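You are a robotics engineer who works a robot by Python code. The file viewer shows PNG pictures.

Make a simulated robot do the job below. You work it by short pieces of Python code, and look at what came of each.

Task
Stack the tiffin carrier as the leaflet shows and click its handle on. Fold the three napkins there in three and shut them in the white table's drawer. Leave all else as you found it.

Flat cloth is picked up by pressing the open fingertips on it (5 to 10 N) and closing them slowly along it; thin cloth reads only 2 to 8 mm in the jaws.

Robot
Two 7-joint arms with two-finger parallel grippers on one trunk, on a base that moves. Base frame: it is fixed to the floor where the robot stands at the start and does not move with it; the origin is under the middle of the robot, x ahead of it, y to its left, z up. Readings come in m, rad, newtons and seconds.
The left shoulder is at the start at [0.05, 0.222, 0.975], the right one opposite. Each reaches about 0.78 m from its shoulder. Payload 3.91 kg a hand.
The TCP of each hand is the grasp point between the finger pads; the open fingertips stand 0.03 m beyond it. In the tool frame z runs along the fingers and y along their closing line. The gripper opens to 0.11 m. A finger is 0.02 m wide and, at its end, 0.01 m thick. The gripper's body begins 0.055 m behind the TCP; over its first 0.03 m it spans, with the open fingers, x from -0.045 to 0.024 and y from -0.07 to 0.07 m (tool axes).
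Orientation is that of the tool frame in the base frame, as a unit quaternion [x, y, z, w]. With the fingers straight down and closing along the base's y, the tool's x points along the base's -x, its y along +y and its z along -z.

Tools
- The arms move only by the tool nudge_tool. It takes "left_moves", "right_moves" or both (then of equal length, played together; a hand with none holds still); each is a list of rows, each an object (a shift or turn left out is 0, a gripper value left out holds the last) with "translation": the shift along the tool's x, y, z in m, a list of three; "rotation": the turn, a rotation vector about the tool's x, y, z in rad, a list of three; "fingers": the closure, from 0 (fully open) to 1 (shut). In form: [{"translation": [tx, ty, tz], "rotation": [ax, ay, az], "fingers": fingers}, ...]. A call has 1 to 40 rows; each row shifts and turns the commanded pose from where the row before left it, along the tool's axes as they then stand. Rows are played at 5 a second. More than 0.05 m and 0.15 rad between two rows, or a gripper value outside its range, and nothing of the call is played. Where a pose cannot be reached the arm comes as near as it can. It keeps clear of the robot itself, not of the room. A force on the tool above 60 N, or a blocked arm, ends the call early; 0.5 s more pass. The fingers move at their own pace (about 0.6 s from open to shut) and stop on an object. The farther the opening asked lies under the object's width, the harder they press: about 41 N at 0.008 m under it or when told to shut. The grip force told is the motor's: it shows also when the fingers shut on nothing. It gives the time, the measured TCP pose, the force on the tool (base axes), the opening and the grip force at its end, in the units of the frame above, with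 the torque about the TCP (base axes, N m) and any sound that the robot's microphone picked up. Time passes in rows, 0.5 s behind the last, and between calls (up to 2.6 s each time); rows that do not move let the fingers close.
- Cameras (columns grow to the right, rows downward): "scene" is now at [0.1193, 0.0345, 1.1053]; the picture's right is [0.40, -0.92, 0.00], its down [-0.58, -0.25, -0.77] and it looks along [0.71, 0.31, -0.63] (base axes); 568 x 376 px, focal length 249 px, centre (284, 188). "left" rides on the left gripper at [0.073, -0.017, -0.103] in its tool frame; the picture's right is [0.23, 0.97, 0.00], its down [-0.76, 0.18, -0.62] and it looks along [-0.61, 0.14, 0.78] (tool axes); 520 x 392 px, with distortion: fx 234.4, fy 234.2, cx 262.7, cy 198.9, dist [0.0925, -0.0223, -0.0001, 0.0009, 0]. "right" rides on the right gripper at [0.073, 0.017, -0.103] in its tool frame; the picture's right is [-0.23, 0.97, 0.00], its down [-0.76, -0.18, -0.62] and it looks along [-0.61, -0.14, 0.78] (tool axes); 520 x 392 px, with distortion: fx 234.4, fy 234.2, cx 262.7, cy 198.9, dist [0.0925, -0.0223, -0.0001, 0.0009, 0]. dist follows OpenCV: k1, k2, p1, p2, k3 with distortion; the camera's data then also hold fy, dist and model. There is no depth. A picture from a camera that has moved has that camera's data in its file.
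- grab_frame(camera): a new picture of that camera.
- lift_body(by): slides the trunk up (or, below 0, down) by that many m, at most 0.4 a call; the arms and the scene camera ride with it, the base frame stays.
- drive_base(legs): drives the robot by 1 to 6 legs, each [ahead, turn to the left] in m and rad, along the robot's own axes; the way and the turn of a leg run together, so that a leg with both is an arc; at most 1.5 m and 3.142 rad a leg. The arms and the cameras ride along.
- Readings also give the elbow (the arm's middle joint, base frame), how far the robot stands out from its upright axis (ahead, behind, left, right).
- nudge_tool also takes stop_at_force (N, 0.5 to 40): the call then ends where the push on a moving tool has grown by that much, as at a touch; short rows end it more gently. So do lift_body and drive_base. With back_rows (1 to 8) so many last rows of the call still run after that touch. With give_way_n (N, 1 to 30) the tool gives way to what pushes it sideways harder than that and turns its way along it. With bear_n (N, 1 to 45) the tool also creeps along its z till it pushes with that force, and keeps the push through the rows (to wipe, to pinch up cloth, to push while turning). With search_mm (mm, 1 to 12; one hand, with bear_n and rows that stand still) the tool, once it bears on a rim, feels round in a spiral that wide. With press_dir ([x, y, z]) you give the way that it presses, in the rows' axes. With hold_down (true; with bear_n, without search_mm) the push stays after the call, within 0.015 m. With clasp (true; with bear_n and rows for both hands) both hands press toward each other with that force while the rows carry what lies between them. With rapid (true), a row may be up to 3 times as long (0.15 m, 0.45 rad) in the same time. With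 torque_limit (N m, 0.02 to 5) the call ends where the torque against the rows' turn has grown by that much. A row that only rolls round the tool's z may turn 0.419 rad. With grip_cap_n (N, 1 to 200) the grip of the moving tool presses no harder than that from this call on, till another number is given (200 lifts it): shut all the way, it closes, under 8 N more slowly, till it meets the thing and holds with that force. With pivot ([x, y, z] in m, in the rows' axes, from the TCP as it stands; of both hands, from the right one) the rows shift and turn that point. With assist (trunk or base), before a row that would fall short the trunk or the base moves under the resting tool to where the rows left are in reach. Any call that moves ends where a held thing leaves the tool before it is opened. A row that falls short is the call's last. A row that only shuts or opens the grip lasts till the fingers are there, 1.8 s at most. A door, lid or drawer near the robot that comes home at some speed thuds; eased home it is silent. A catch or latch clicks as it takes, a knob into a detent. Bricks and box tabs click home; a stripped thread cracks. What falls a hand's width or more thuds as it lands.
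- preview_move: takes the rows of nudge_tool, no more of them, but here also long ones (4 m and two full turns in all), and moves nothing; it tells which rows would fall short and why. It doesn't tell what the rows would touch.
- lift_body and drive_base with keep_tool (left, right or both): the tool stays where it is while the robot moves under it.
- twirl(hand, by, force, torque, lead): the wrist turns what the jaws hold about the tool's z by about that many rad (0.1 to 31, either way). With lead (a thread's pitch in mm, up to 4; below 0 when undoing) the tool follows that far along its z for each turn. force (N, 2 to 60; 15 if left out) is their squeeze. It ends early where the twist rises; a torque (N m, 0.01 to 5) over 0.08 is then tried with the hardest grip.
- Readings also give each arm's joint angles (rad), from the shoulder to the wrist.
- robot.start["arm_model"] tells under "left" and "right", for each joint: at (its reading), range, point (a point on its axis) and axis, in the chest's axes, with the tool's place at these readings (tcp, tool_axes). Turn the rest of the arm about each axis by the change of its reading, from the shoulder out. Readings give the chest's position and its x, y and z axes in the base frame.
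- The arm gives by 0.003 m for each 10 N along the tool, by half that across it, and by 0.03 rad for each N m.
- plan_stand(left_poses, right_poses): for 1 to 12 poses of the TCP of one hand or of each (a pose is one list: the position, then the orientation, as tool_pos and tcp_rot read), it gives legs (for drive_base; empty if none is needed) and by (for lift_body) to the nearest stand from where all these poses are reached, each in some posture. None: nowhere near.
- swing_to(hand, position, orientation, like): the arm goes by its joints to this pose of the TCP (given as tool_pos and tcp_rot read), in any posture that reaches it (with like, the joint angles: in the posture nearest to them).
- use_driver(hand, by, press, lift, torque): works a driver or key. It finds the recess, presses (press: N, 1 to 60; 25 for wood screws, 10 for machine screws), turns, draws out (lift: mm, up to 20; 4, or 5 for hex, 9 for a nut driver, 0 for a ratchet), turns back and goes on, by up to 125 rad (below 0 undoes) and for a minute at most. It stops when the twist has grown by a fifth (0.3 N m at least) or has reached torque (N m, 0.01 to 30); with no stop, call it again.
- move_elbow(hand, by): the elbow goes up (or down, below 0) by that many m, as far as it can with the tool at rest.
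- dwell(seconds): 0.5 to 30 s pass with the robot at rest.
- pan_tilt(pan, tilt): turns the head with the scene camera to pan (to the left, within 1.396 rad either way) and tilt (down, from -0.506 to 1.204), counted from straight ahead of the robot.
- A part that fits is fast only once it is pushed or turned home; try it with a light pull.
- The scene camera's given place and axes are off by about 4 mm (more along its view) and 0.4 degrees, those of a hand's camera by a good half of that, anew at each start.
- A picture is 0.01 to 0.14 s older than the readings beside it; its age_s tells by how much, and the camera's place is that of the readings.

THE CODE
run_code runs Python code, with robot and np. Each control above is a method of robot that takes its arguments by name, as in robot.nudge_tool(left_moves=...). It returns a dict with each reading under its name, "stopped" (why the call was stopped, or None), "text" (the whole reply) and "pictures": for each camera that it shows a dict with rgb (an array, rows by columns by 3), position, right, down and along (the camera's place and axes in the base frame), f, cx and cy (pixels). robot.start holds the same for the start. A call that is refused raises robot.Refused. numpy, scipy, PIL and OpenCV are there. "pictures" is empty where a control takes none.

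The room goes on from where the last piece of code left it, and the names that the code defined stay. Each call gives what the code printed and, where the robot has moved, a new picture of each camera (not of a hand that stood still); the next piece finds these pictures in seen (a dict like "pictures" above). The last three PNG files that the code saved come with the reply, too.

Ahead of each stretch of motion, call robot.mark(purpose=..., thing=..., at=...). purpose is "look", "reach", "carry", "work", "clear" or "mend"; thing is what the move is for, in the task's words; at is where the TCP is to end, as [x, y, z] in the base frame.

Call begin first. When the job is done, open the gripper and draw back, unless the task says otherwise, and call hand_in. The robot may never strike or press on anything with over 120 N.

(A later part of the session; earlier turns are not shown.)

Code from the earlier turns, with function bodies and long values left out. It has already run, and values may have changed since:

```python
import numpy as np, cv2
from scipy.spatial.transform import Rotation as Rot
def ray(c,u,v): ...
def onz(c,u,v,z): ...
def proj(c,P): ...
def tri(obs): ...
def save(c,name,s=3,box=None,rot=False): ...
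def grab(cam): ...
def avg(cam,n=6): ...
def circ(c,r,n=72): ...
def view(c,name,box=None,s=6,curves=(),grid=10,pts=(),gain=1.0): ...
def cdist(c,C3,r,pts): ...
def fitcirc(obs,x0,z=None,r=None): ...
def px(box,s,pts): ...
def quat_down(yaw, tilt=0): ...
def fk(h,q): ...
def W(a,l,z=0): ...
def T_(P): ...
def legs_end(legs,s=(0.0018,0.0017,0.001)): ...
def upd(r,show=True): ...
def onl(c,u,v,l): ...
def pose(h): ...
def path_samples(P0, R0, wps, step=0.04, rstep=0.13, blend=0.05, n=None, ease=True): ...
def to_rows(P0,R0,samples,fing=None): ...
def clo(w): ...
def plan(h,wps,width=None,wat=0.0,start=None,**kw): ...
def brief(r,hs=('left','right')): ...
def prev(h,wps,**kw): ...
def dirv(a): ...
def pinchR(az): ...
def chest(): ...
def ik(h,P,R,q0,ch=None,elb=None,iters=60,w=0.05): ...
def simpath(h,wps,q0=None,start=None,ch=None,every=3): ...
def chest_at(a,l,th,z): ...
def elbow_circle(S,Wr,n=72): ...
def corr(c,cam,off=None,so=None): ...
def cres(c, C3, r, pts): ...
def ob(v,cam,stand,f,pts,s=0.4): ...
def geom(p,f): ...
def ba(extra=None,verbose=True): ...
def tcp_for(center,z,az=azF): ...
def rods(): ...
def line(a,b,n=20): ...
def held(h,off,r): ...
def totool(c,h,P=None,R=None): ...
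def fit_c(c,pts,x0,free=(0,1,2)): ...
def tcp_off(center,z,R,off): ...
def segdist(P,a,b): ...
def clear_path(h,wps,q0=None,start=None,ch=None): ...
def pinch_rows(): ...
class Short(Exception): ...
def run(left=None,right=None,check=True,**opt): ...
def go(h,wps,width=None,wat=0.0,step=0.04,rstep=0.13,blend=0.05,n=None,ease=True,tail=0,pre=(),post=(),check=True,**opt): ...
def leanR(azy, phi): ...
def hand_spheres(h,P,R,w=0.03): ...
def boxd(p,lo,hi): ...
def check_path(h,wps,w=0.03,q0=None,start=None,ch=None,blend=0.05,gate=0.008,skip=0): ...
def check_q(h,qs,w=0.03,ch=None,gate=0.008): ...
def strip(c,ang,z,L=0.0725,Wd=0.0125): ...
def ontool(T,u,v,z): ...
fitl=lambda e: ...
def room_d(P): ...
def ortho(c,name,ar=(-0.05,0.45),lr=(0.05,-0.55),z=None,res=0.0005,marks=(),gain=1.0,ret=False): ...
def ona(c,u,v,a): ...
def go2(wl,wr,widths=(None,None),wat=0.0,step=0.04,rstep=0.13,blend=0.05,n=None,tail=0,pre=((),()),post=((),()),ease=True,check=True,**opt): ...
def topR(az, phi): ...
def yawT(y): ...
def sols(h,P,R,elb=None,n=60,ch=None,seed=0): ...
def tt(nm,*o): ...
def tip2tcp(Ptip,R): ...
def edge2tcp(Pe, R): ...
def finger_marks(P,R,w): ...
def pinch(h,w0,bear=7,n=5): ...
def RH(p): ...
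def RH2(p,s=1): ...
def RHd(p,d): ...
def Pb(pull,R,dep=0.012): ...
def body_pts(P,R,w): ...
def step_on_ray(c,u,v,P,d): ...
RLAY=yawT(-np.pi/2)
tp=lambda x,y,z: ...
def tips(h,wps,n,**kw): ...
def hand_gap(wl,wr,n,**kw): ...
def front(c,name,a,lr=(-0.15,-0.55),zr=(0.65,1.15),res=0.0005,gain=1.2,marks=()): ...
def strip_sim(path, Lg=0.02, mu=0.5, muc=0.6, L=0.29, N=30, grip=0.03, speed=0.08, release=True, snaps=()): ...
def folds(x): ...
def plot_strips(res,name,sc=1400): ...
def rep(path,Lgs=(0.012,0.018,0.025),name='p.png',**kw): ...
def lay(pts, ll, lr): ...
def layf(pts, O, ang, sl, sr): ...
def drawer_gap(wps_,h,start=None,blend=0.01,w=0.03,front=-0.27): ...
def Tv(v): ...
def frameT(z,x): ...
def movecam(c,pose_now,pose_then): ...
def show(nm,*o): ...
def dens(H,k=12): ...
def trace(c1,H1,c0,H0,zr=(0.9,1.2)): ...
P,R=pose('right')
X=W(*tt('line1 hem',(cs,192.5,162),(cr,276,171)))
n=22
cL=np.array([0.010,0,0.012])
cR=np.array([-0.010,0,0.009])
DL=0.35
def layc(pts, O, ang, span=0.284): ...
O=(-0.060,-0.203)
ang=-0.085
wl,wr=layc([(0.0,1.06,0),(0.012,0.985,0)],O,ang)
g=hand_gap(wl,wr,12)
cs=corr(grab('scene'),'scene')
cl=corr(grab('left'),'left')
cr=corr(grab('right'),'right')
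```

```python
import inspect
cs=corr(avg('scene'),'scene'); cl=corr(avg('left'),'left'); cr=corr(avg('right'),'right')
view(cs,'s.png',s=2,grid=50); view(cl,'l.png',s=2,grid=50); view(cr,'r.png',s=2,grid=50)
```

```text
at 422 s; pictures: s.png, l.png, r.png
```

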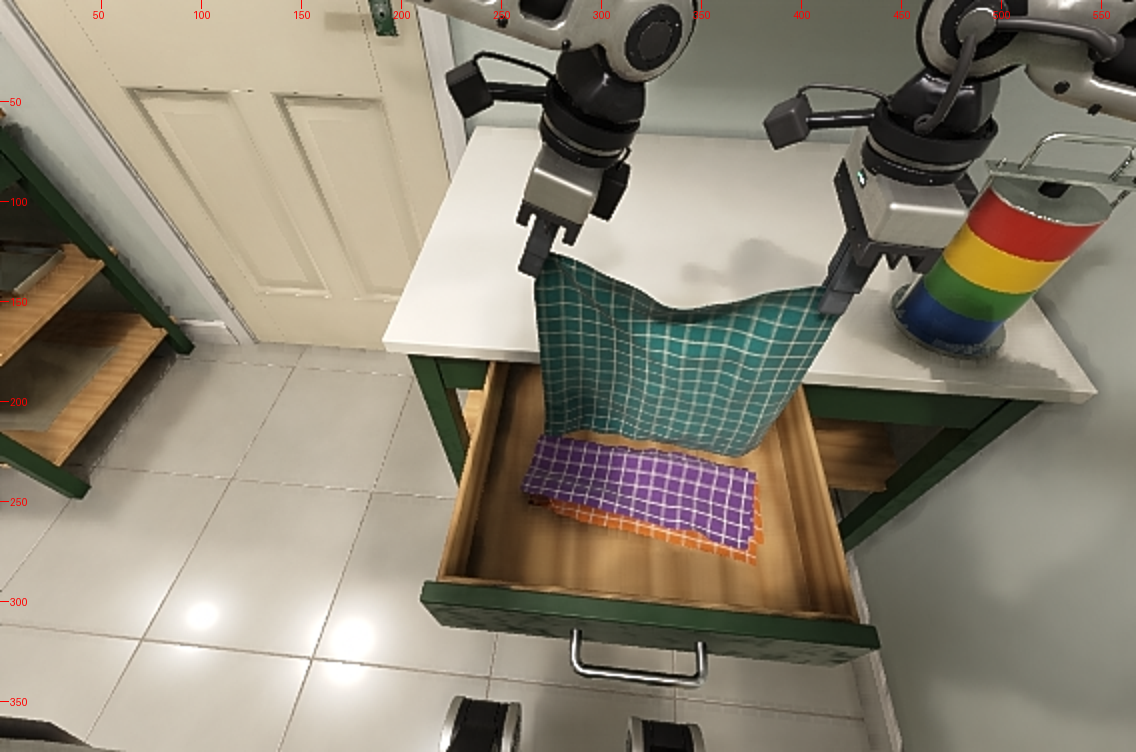

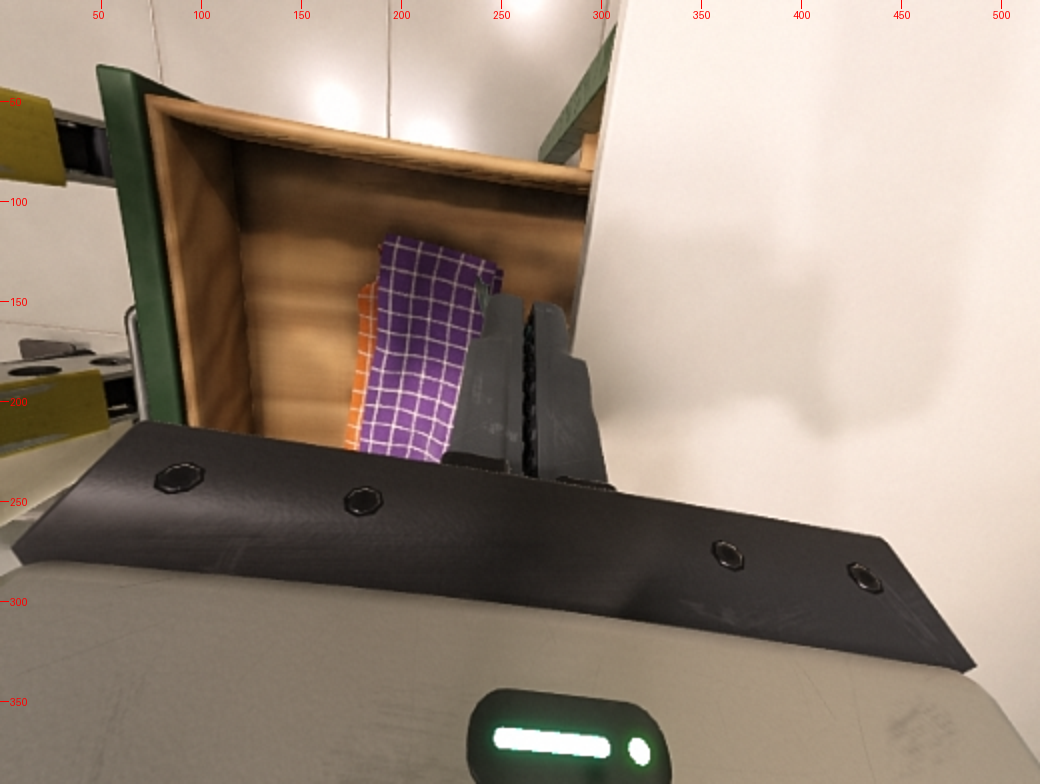

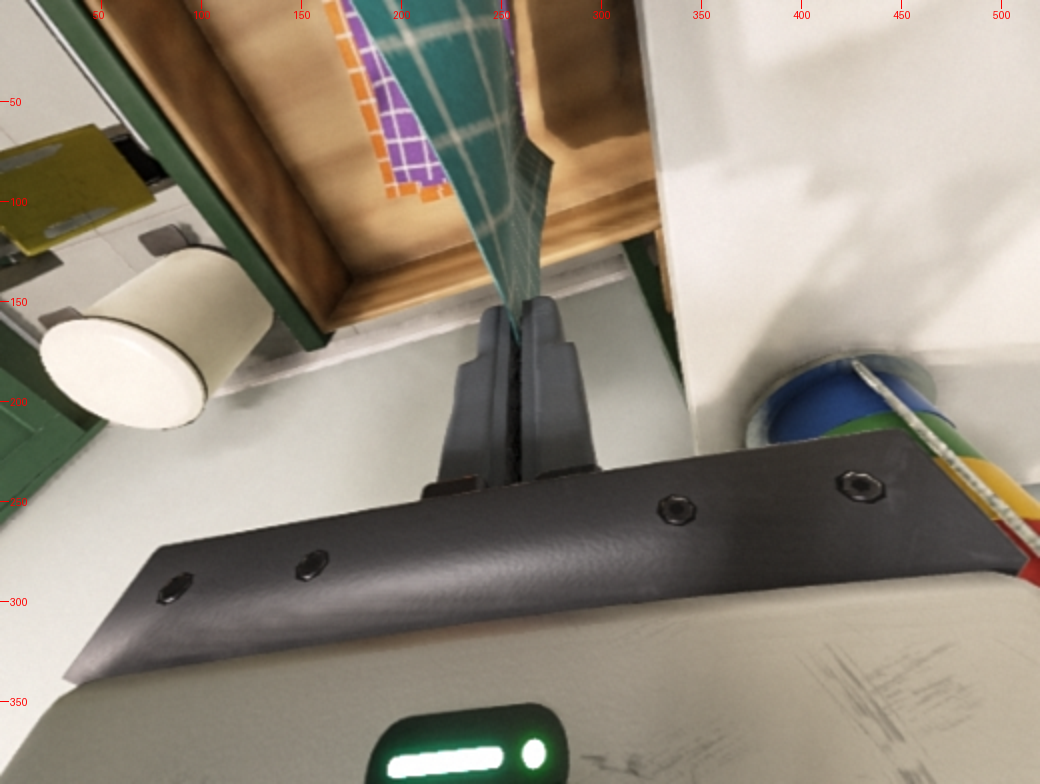

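```python
O=(-0.060,-0.200); ang=-0.085; SP=0.290
wl,wr=layc([(-0.022,0.968,0),(-0.052,0.950,0),(-0.066,0.926,0)],O,ang,SP)
print(hand_gap(wl,wr,8).round(3))
check_path('right',wr,0.003); check_path('left',wl,0.003)
robot.mark(purpose='work',thing='teal napkin: lay its first third on the pile',at=list(wr[-1][0]))
r=go2(wl,wr,step=0.012,blend=0.01)
cs=corr(avg('scene'),'scene'); cl=corr(avg('left'),'left'); cr=corr(avg('right'),'right')
view(cs,'s.png',box=(220,100,460,320),s=4,grid=20)
ortho(cl,'l.png',(-0.28,0.02),(-0.12,-0.56),0.685,0.0005,gain=1.3); ortho(cr,'r.png',(-0.28,0.02),(-0.12,-0.56),0.685,0.0005,gain=1.3)
```

```text
[0.048 0.05  0.051 0.052 0.052 0.052 0.052 0.052]
{'rail': (0.055, 'elbow', 6), 'rail_any': (0.045, 'elbow', 6)} n 7 ikerr 0.0 q [ 1.59  0.91 -1.69  2.07 -1.61  1.47 -0.32] elbow [-0.28  -0.73   1.154]
{} n 7 ikerr 0.0 q [ 2.02  0.12 -2.23  1.74  1.89 -1.29 -0.28] elbow [-0.208 -0.044  1.271]
t 424.1 stopped: None
  left pos [0.3591 0.2711 0.9343] T [-0.127 -0.208  0.934] z-axis [-0.066  0.332 -0.941] yaw -1.392 F [0.0, 0.1, 0.5] M [-0.2, 0.04, 0.02] w 0.0016 g 41.1 
     elbowT [-0.207 -0.042  1.27 ] q [2.021, 0.122, -2.224, 1.738, 1.89, -1.297, -0.284]
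  right pos [0.4068 0.0088 0.935 ] T [-0.149 -0.474  0.935] z-axis [ 0.003  0.003 -1.   ] yaw -1.394 F [-1.0, -0.9, -0.8] M [0.29, -0.03, -0.02] w 0.0016 g 41.2 
     elbowT [-0.28  -0.73   1.157] q [1.609, 0.908, -1.712, 2.075, -1.606, 1.461, -0.311]
  >> left joints allow a turn about the tool's z of: [2.793, -3.491] | right joints allow a turn about the tool's z of: [3.316, -2.618] | stops so far: 1
at 424 s; pictures: scene, right, left, s.png, l.png, r.png
```

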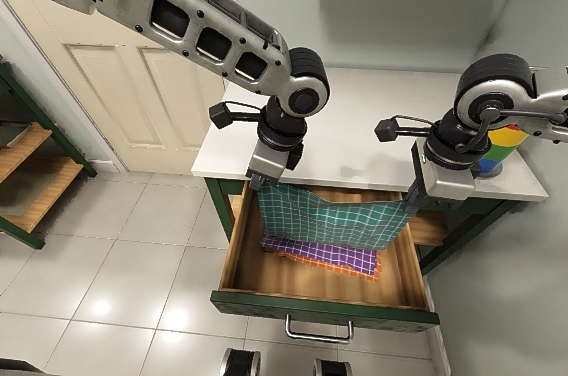

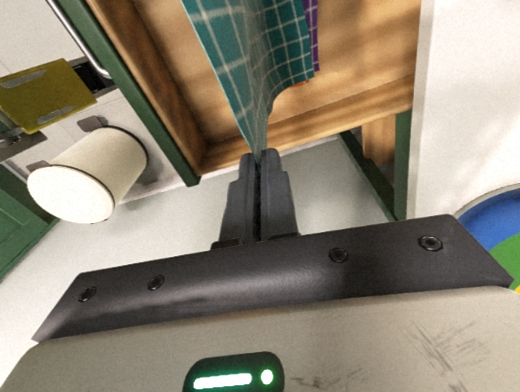

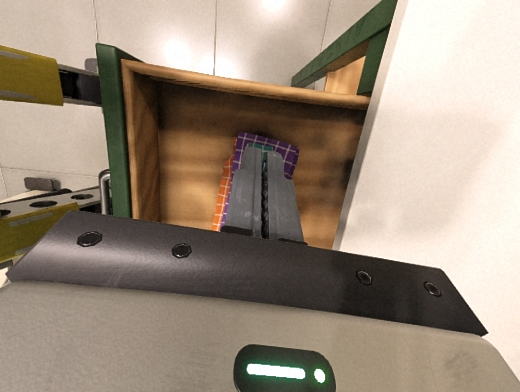

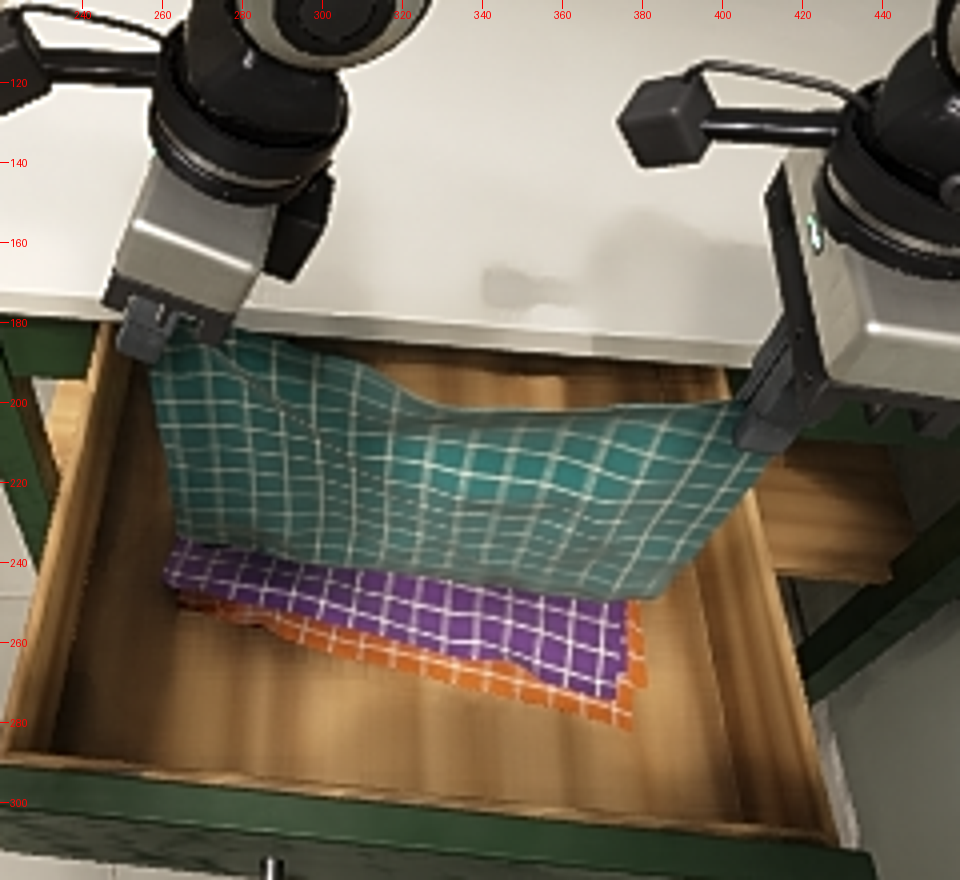

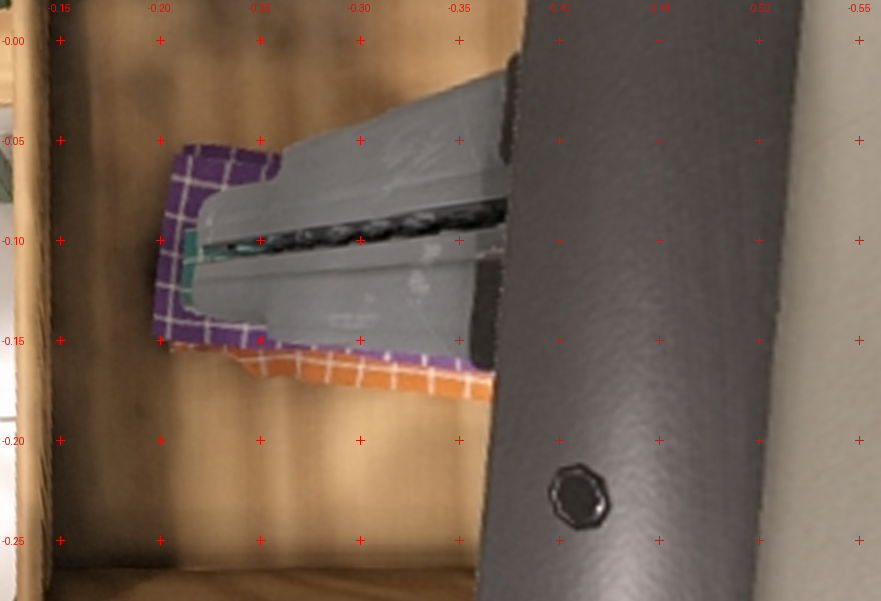

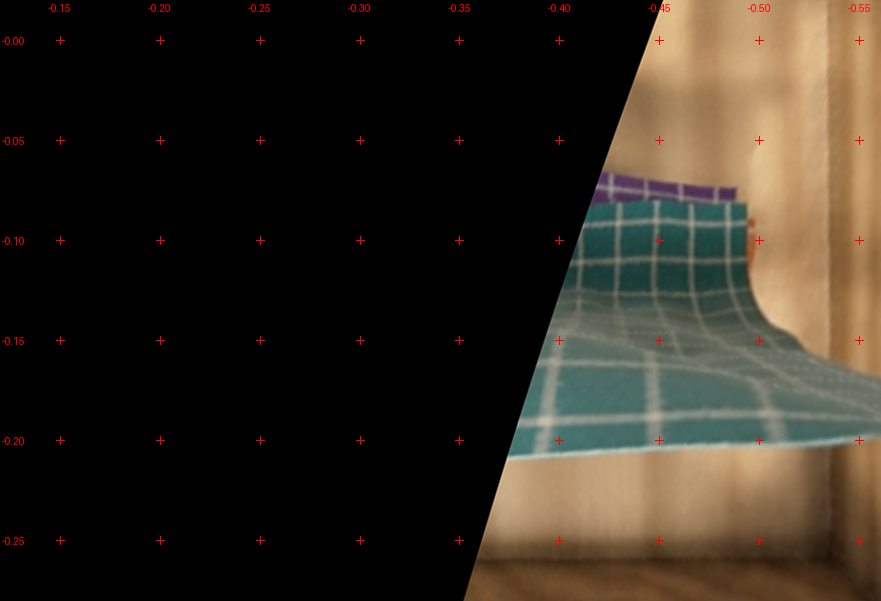

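```python
cl=corr(avg('left',12),'left'); cs=corr(avg('scene',12),'scene'); cr=corr(avg('right',12),'right')
view(cl,'l.png',box=(225,120,310,190),s=12,grid=10,gain=1.4)
view(cs,'s.png',box=(250,205,330,265),s=13,grid=10,gain=1.4)
view(cr,'r.png',box=(200,0,340,120),s=7,grid=10,gain=1.4)
```

```text
at 424 s; pictures: l.png, s.png, r.png
```

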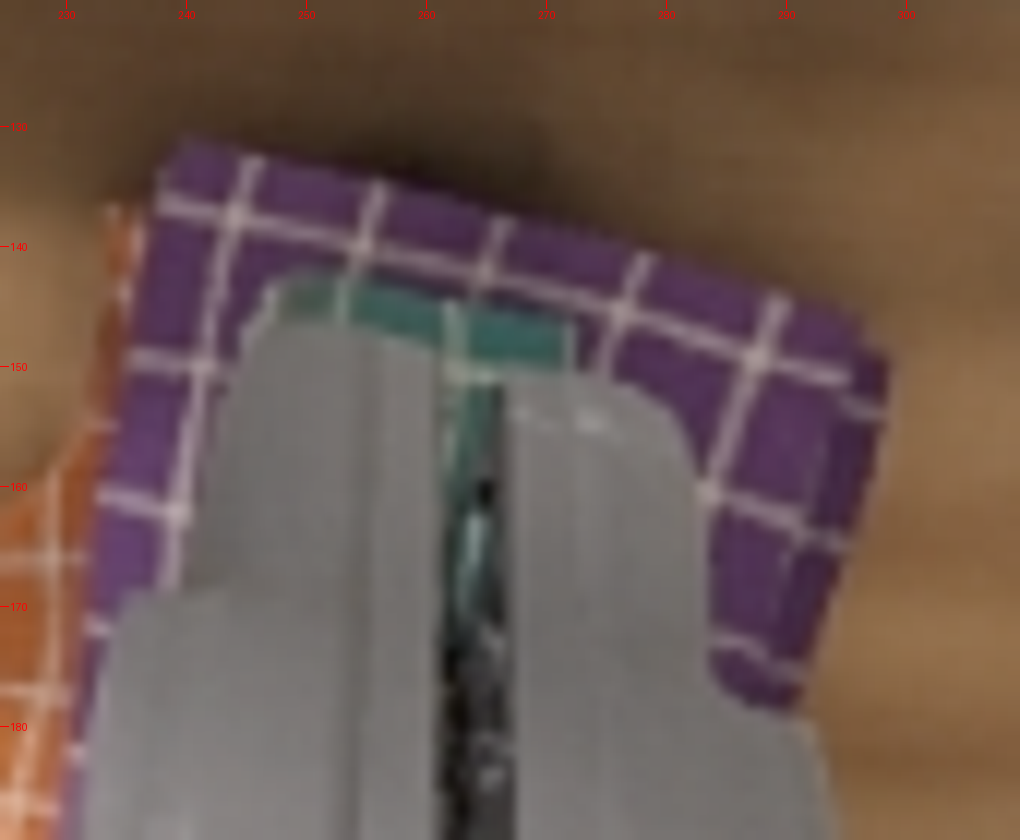

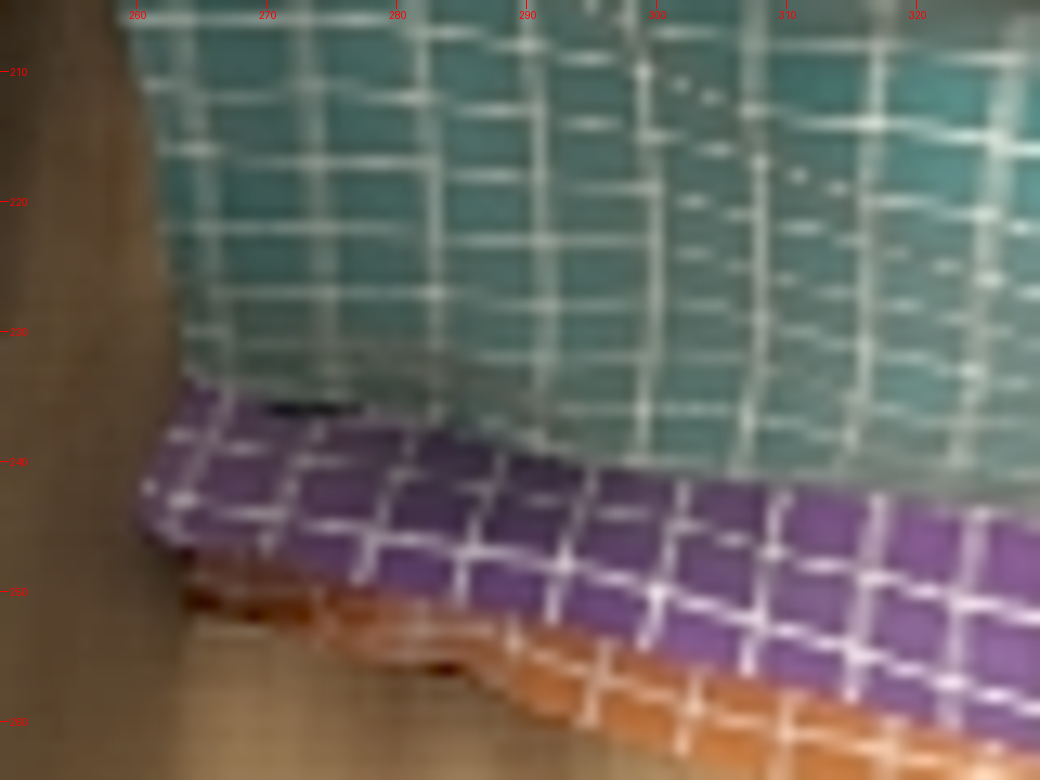

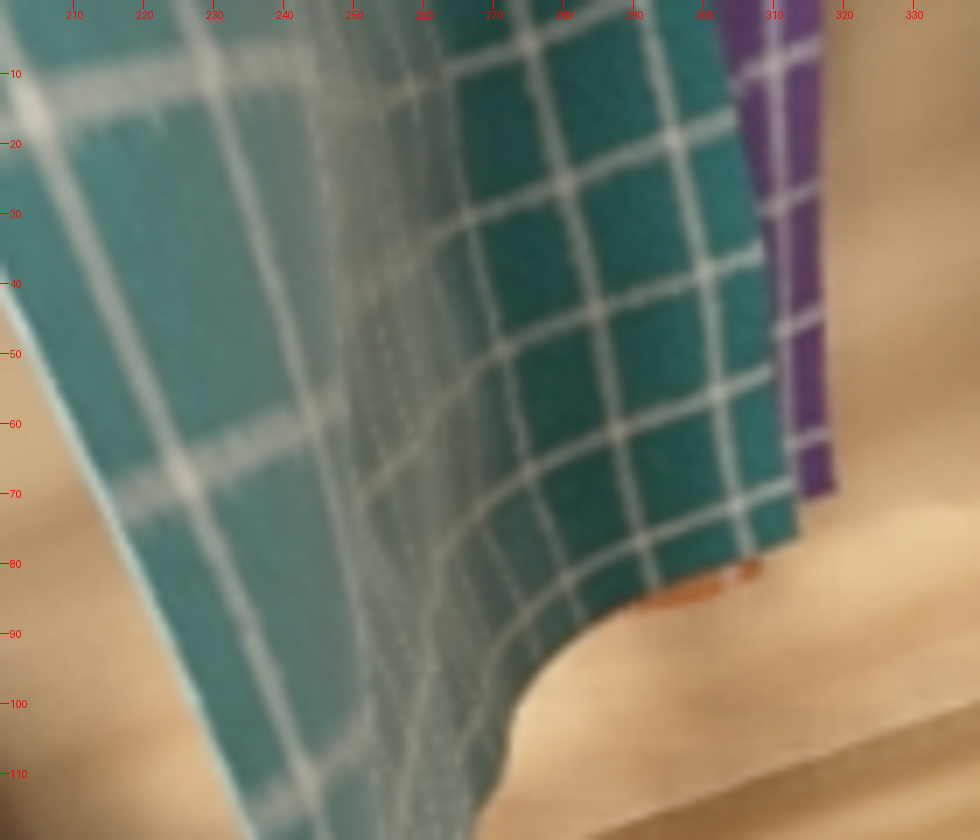

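```python
P,R=pose('left'); C0=P+R.apply(cL); print(T_(C0))
pts=[C0-np.array([0,0,0.009+k*0.0181]) for k in range(14)]
view(cs,'s.png',box=(245,170,305,250),s=12,grid=5,gain=1.4,pts=pts)
for uv in [(272,146.5),(262.3,145),(253.5,143.3),(247,143.5),(244.5,147)]:
    print(uv,[T_(onz(cl,uv,z)).round(3) for z in (0.68,0.70,0.72)])
for z in (0.68,0.69,0.70,0.71): print(z,T_(onz(cs,(263.3,232.8),z)).round(3),T_(onz(cs,(273,236),z)).round(3),T_(onz(cs,(260.5,243),z)).round(3),T_(onz(cl,(239.5,131),z)).round(3))
```

```text
[-0.12568427 -0.19452161  0.9263997 ]
Traceback (most recent call last):
  File "code192", line 5, in <module>
    print(uv,[T_(onz(cl,uv,z)).round(3) for z in (0.68,0.70,0.72)])
                 ~~~^^^^^^^^^
TypeError: onz() missing 1 required positional argument: 'z'
at 424 s; pictures: s.png
```

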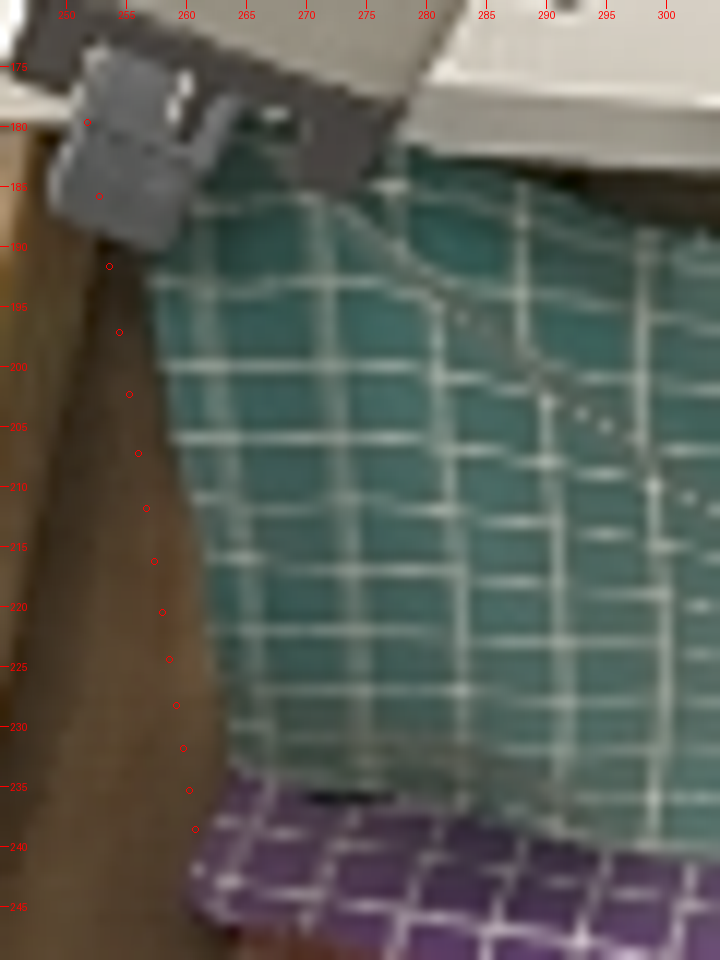

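```python
from scipy.optimize import least_squares
so={2:(257,193),3:(258,200),4:(258.8,206),5:(260.4,211),6:(261.6,216),7:(262,222),8:(263,226.5),9:(263.7,230)}
lo=[(272,146.5),(262.3,145),(253.5,143.3),(247,143.5)]
cell=0.0181
for off in (0,1):
  for kA in (15,14,13):
    N=kA+1
    x0=np.array([C0-np.array([0,0,0.009+k*cell]) for k in range(N)])
    for j in range(4): x0[kA-j]=W(-0.095-0.014*j,-0.21,0.69+0.003*j*j)
    def res(x):
        X=x.reshape(-1,3); r_=[(np.linalg.norm(X[0]-C0)-0.009)*500]
        r_+=list((X[0]-(C0-[0,0,0.009]))*250)
        r_+=list((np.linalg.norm(np.diff(X,axis=0),axis=1)-cell)*3000)
        r_+=list((np.diff(X,2,axis=0)*150).ravel())
        for k,uv in so.items(): r_+=list(proj(cs,X[k+off])[0]-uv)
        for j,uv in enumerate(lo): r_+=list(proj(cl,X[kA-j])[0]-uv)
        return np.array(r_)
    s=least_squares(res,x0.ravel()); X=s.x.reshape(-1,3)
    print(off,kA,round(s.cost,1),'max v scene',proj(cs,X)[:,1].max().round(1)); print(np.array([T_(p) for p in X]).round(3).T)
for z in (0.68,0.69,0.70,0.71): print(z,T_(onz(cs,260.5,243,z)).round(3),T_(onz(cl,239.5,131,z)).round(3))
```

```text
0 15 1.5 max v scene 238.6
[[-0.125 -0.127 -0.129 -0.133 -0.135 -0.135 -0.137 -0.14  -0.141 -0.141
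  -0.141 -0.14  -0.135 -0.124 -0.11  -0.094]
 [-0.195 -0.199 -0.202 -0.203 -0.204 -0.205 -0.207 -0.207 -0.208 -0.209
  -0.209 -0.21  -0.21  -0.211 -0.212 -0.214]
 [ 0.918  0.9    0.882  0.864  0.847  0.829  0.811  0.793  0.775  0.757
   0.739  0.72   0.703  0.688  0.677  0.67 ]]
0 14 1.4 max v scene 235.3
[[-0.125 -0.127 -0.129 -0.133 -0.135 -0.135 -0.137 -0.14  -0.141 -0.14
  -0.139 -0.135 -0.125 -0.111 -0.096]
 [-0.195 -0.199 -0.202 -0.203 -0.204 -0.205 -0.207 -0.207 -0.208 -0.209
  -0.209 -0.209 -0.209 -0.211 -0.212]
 [ 0.918  0.9    0.882  0.864  0.847  0.829  0.811  0.793  0.775  0.757
   0.739  0.721  0.706  0.694  0.685]]
0 13 1.4 max v scene 231.8
[[-0.125 -0.127 -0.129 -0.132 -0.134 -0.135 -0.137 -0.14  -0.141 -0.14
  -0.135 -0.126 -0.113 -0.097]
 [-0.195 -0.199 -0.202 -0.203 -0.204 -0.205 -0.207 -0.207 -0.208 -0.208
  -0.207 -0.207 -0.209 -0.21 ]
 [ 0.917  0.9    0.882  0.864  0.846  0.828  0.81   0.793  0.775  0.756
   0.739  0.724  0.711  0.702]]
1 15 2.7 max v scene 238.4
[[-0.125 -0.12  -0.117 -0.117 -0.12  -0.123 -0.124 -0.126 -0.13  -0.131
  -0.132 -0.135 -0.134 -0.124 -0.11  -0.094]
 [-0.194 -0.196 -0.197 -0.198 -0.199 -0.2   -0.202 -0.204 -0.205 -0.206
  -0.207 -0.209 -0.21  -0.211 -0.212 -0.214]
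 [ 0.918  0.9    0.883  0.865  0.847  0.829  0.811  0.793  0.775  0.757
   0.739  0.722  0.704  0.688  0.678  0.67 ]]
1 14 3.0 max v scene 234.9
[[-0.126 -0.12  -0.117 -0.117 -0.12  -0.123 -0.124 -0.126 -0.13  -0.132
  -0.133 -0.134 -0.125 -0.111 -0.096]
 [-0.194 -0.196 -0.197 -0.198 -0.199 -0.2   -0.202 -0.204 -0.205 -0.206
  -0.207 -0.208 -0.209 -0.211 -0.212]
 [ 0.918  0.901  0.883  0.865  0.847  0.829  0.811  0.794  0.776  0.758
   0.74   0.722  0.706  0.695  0.686]]
1 13 3.3 max v scene 231.2
[[-0.126 -0.12  -0.116 -0.117 -0.121 -0.124 -0.125 -0.127 -0.131 -0.134
  -0.134 -0.126 -0.113 -0.098]
 [-0.194 -0.196 -0.197 -0.198 -0.2   -0.201 -0.203 -0.204 -0.205 -0.206
  -0.207 -0.207 -0.209 -0.21 ]
 [ 0.918  0.902  0.884  0.866  0.848  0.831  0.813  0.795  0.777  0.759
   0.741  0.725  0.713  0.703]]
0.68 [-0.137 -0.195  0.68 ] [-0.148 -0.196  0.68 ]
0.69 [-0.141 -0.197  0.69 ] [-0.147 -0.195  0.69 ]
0.7 [-0.146 -0.198  0.7  ] [-0.147 -0.195  0.7  ]
0.71 [-0.151 -0.2    0.71 ] [-0.147 -0.194  0.71 ]
at 424 s; pictures: none, as the robot has not moved
```

```python
view(cs,'s.png',box=(245,170,425,260),s=6,grid=10,gain=1.4,pts=[C0,pose('right')[0]+pose('right')[1].apply(cR)])
view(cr,'r.png',box=(150,0,340,200),s=5,grid=10,gain=1.4,pts=[pose('right')[0]+pose('right')[1].apply(cR)])
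view(cl,'l.png',box=(220,120,310,250),s=7,grid=10,gain=1.4,pts=[C0])
```

```text
at 424 s; pictures: s.png, r.png, l.png
```

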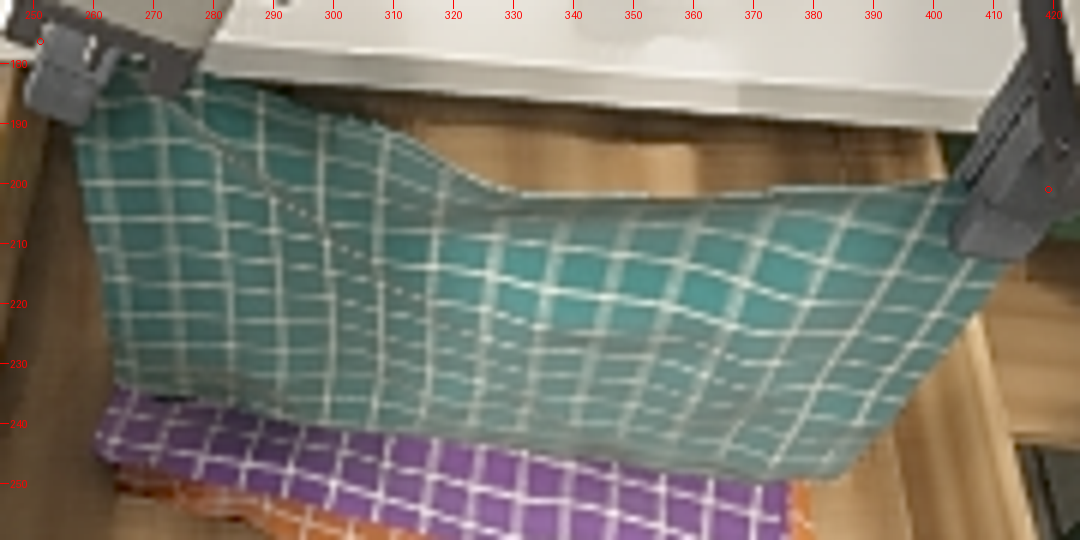

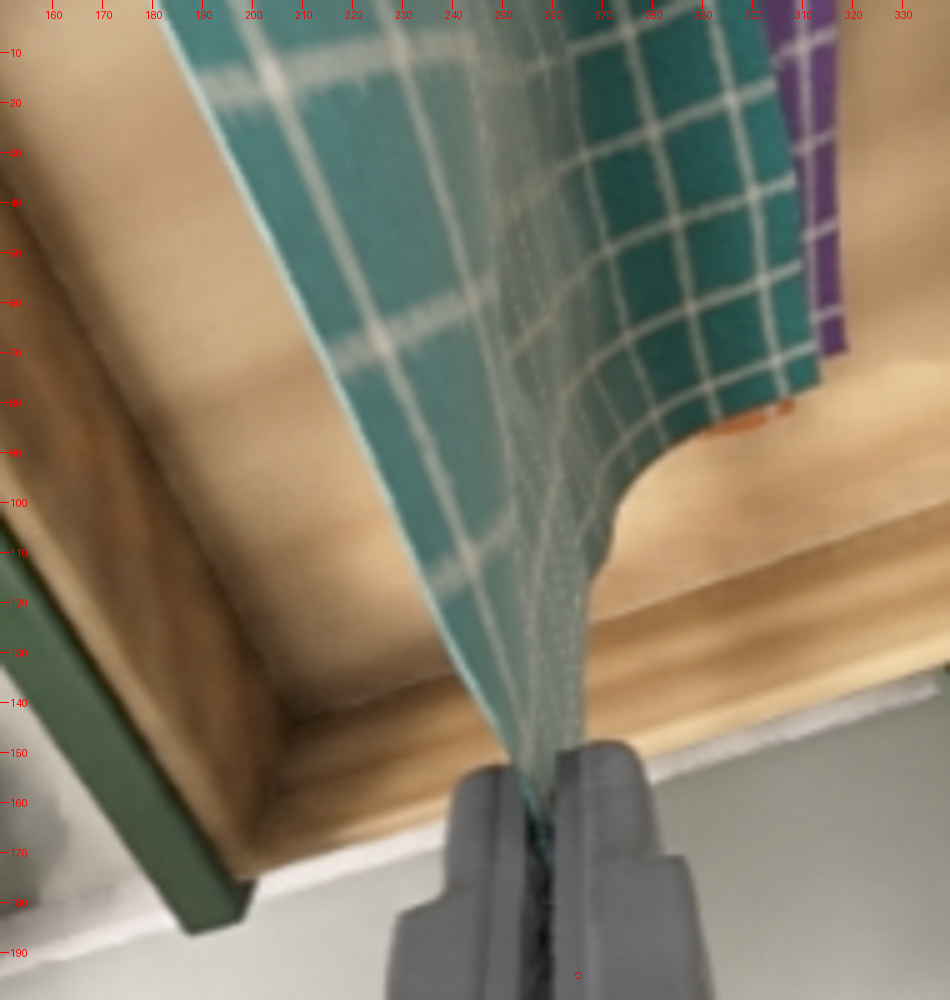

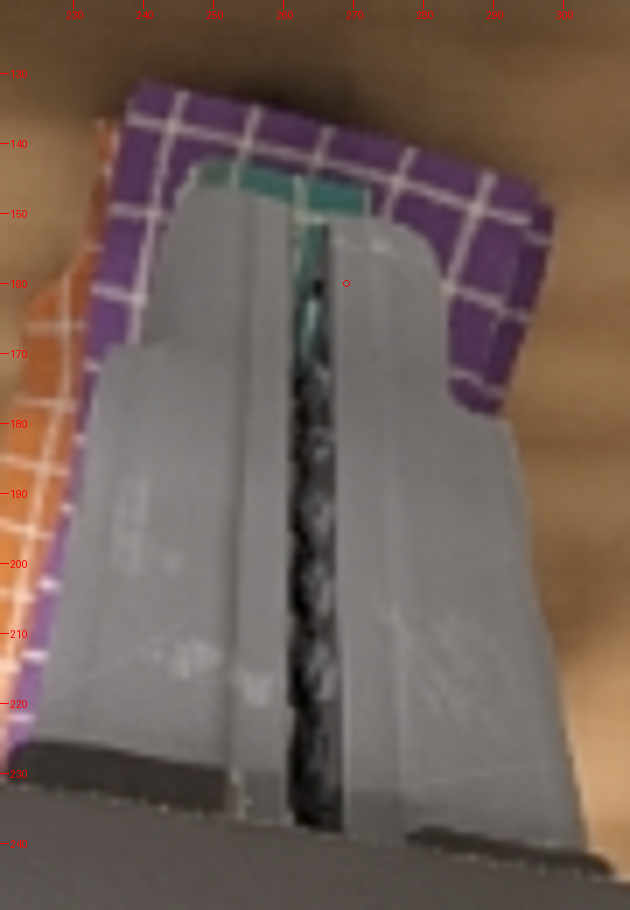

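```python
cell=0.0193
for off in (0,1):
  for kA in (14,13,12):
    N=kA+1
    x0=np.array([C0-np.array([0,0,cell/2+k*cell]) for k in range(N)])
    for j in range(4): x0[kA-j]=W(-0.095-0.014*j,-0.21,0.69+0.003*j*j)
    def res(x):
        X=x.reshape(-1,3); r_=[(np.linalg.norm(X[0]-C0)-cell/2)*500]
        r_+=list((X[0]-(C0-[0,0,cell/2]))*250)
        r_+=list((np.linalg.norm(np.diff(X,axis=0),axis=1)-cell)*3000)
        r_+=list((np.diff(X,2,axis=0)*150).ravel())
        for k,uv in so.items(): r_+=list(proj(cs,X[k+off])[0]-uv)
        for j,uv in enumerate(lo): r_+=list(proj(cl,X[kA-j])[0]-uv)
        return np.array(r_)
    s=least_squares(res,x0.ravel()); X=s.x.reshape(-1,3)
    print(off,kA,round(s.cost,1),'max v scene',proj(cs,X)[:,1].max().round(1)); print(np.array([T_(p) for p in X])[-6:].round(3).T)
# top edge
C1=pose('right')[0]+pose('right')[1].apply(cR)
to={2:(277.5,182),3:(288,184.5),4:(298.5,188.5),5:(309,191),6:(318.5,196.5),7:(328,201.3),8:(339,202),9:(351,202.3),10:(362.5,202.3),11:(375,201.5),12:(388,201),13:(401.5,200)}
ro={13:(233,118),12:(214.5,72.5),11:(189.5,18.5)}
x0=np.array([C0+(C1-C0)*(j+0.5)/15 for j in range(15)])
def res(x):
    X=x.reshape(-1,3); r_=list((X[0]-x0[0])*150)+list((X[-1]-x0[-1])*150)
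    r_+=list((np.linalg.norm(np.diff(X,axis=0),axis=1)-cell)*3000)+list((np.diff(X,2,axis=0)*150).ravel())
    for k,uv in to.items(): r_+=list(proj(cs,X[k])[0]-uv)
    for k,uv in ro.items(): r_+=list((proj(cr,X[k])[0]-uv)*0.3)
    return np.array(r_)
s=least_squares(res,x0.ravel()); X=s.x.reshape(-1,3); print(s.cost); print(np.array([T_(p) for p in X]).round(3).T); print(np.linalg.norm(X[-1]-X[0]),14*cell,T_(x0[0]).round(3),T_(x0[-1]).round(3))
```

```text
0 14 2.1 max v scene 238.0
[[-0.135 -0.136 -0.134 -0.125 -0.11  -0.093]
 [-0.207 -0.209 -0.21  -0.211 -0.213 -0.214]
 [ 0.745  0.725  0.706  0.69   0.677  0.667]]
0 13 2.1 max v scene 234.3
[[-0.135 -0.135 -0.135 -0.125 -0.111 -0.095]
 [-0.207 -0.207 -0.208 -0.209 -0.211 -0.212]
 [ 0.764  0.745  0.726  0.709  0.695  0.685]]
0 12 1.9 max v scene 230.7
[[-0.135 -0.136 -0.135 -0.126 -0.113 -0.098]
 [-0.206 -0.207 -0.206 -0.207 -0.209 -0.21 ]
 [ 0.783  0.764  0.745  0.728  0.714  0.702]]
1 14 5.4 max v scene 237.0
[[-0.126 -0.128 -0.134 -0.125 -0.11  -0.094]
 [-0.204 -0.206 -0.209 -0.21  -0.212 -0.214]
 [ 0.747  0.728  0.71   0.693  0.68   0.67 ]]
1 13 8.4 max v scene 232.7
[[-0.128 -0.131 -0.134 -0.126 -0.112 -0.096]
 [-0.204 -0.206 -0.207 -0.208 -0.21  -0.211]
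 [ 0.773  0.754  0.735  0.717  0.704  0.693]]
1 12 7.9 max v scene 229.6
[[-0.123 -0.129 -0.134 -0.127 -0.114 -0.098]
 [-0.203 -0.204 -0.205 -0.206 -0.208 -0.21 ]
 [ 0.789  0.771  0.752  0.734  0.72   0.709]]
100.42445837839057
[[-0.126 -0.129 -0.131 -0.134 -0.139 -0.144 -0.154 -0.164 -0.169 -0.168
  -0.164 -0.154 -0.153 -0.153 -0.151]
 [-0.205 -0.224 -0.243 -0.262 -0.28  -0.299 -0.316 -0.332 -0.349 -0.369
  -0.387 -0.403 -0.423 -0.442 -0.461]
 [ 0.926  0.925  0.923  0.922  0.92   0.921  0.921  0.924  0.93   0.931
   0.928  0.924  0.924  0.927  0.927]]
0.25784414324346594 0.2702 [-0.127 -0.204  0.926] [-0.149 -0.474  0.926]
at 424 s; pictures: none, as the robot has not moved
```

```python
def layd(pts,O,ang,span):  # pts: (vL,zL,vR,zR,tilt); the right corner keeps its place along the edge
    u=np.array([np.sin(ang),-np.cos(ang)]); v=np.array([np.cos(ang),np.sin(ang)]); wl=[];wr=[]
    for vL,zL,vR,zR,t in pts:
        sh=np.sqrt(span**2-(zL-zR)**2-(vL-vR)**2); b=np.arctan2(zL-zR,sh)
        for o,s_,a,z,c_,d_ in ((wl,(span-sh)/2,vL,zL,cL,DL),(wr,span-(span-sh)/2,vR,zR,cR,0.0)):
            R=Rot.from_euler('z',ang)*RHd(np.pi/2-t,d_); p=np.array(O)+s_*u+a*v; o.append((W(p[0],p[1],z)-R.apply(c_),R))
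    return wl,wr
O=(-0.0595,-0.195); SP=0.295
wl,wr=layd([(-0.060,0.960,-0.058,0.940,0),(-0.052,0.992,-0.050,0.952,0)],O,ang,SP)
print(hand_gap(wl,wr,8).round(3))
check_path('right',wr,0.003); check_path('left',wl,0.003)
robot.mark(purpose='mend',thing='teal napkin: free the tucked hem corner',at=list(wl[-1][0]))
r=go2(wl,wr,step=0.015,blend=0.01)
cs=corr(avg('scene'),'scene'); cl=corr(avg('left'),'left'); cr=corr(avg('right'),'right')
view(cs,'s.png',box=(220,100,460,320),s=4,grid=20,gain=1.3)
view(cl,'l.png',box=(215,110,310,200),s=10,grid=10,gain=1.4); ortho(cr,'r.png',(-0.28,0.02),(-0.12,-0.56),0.68,0.0005,gain=1.3)
```

```text
[0.055 0.058 0.062 0.065 0.066 0.067 0.069 0.069]
{'rail': (0.056, 'elbow', 0), 'rail_any': (0.046, 'elbow', 0)} n 3 ikerr 0.0 q [ 1.66  0.88 -1.68  2.01 -1.54  1.51 -0.36] elbow [-0.275 -0.725  1.167]
{} n 5 ikerr 0.0 q [ 2.13  0.16 -2.15  1.69  1.98 -1.42 -0.39] elbow [-0.224 -0.031  1.3  ]
t 425.8 stopped: None
  left pos [0.3716 0.2771 1.    ] T [-0.113 -0.205  1.   ] z-axis [-0.061  0.341 -0.938] yaw -1.392 F [-1.7, -0.7, -1.5] M [-0.01, -0.22, -0.21] w 0.0016 g 40.8 
     elbowT [-0.224 -0.031  1.3  ] q [2.133, 0.161, -2.154, 1.695, 1.983, -1.422, -0.389]
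  right pos [0.4215 0.0137 0.9614] T [-0.134 -0.473  0.961] z-axis [ 0.006 -0.005 -1.   ] yaw -1.394 F [-1.4, -0.7, -2.1] M [0.09, -0.01, -0.03] w 0.0016 g 40.8 
     elbowT [-0.274 -0.724  1.167] q [1.656, 0.88, -1.672, 2.016, -1.545, 1.518, -0.347]
  >> left joints allow a turn about the tool's z of: [2.618, -3.665] | right joints allow a turn about the tool's z of: [3.316, -2.618] | stops so far: 1
at 427 s; pictures: scene, right, left, s.png, l.png, r.png
```

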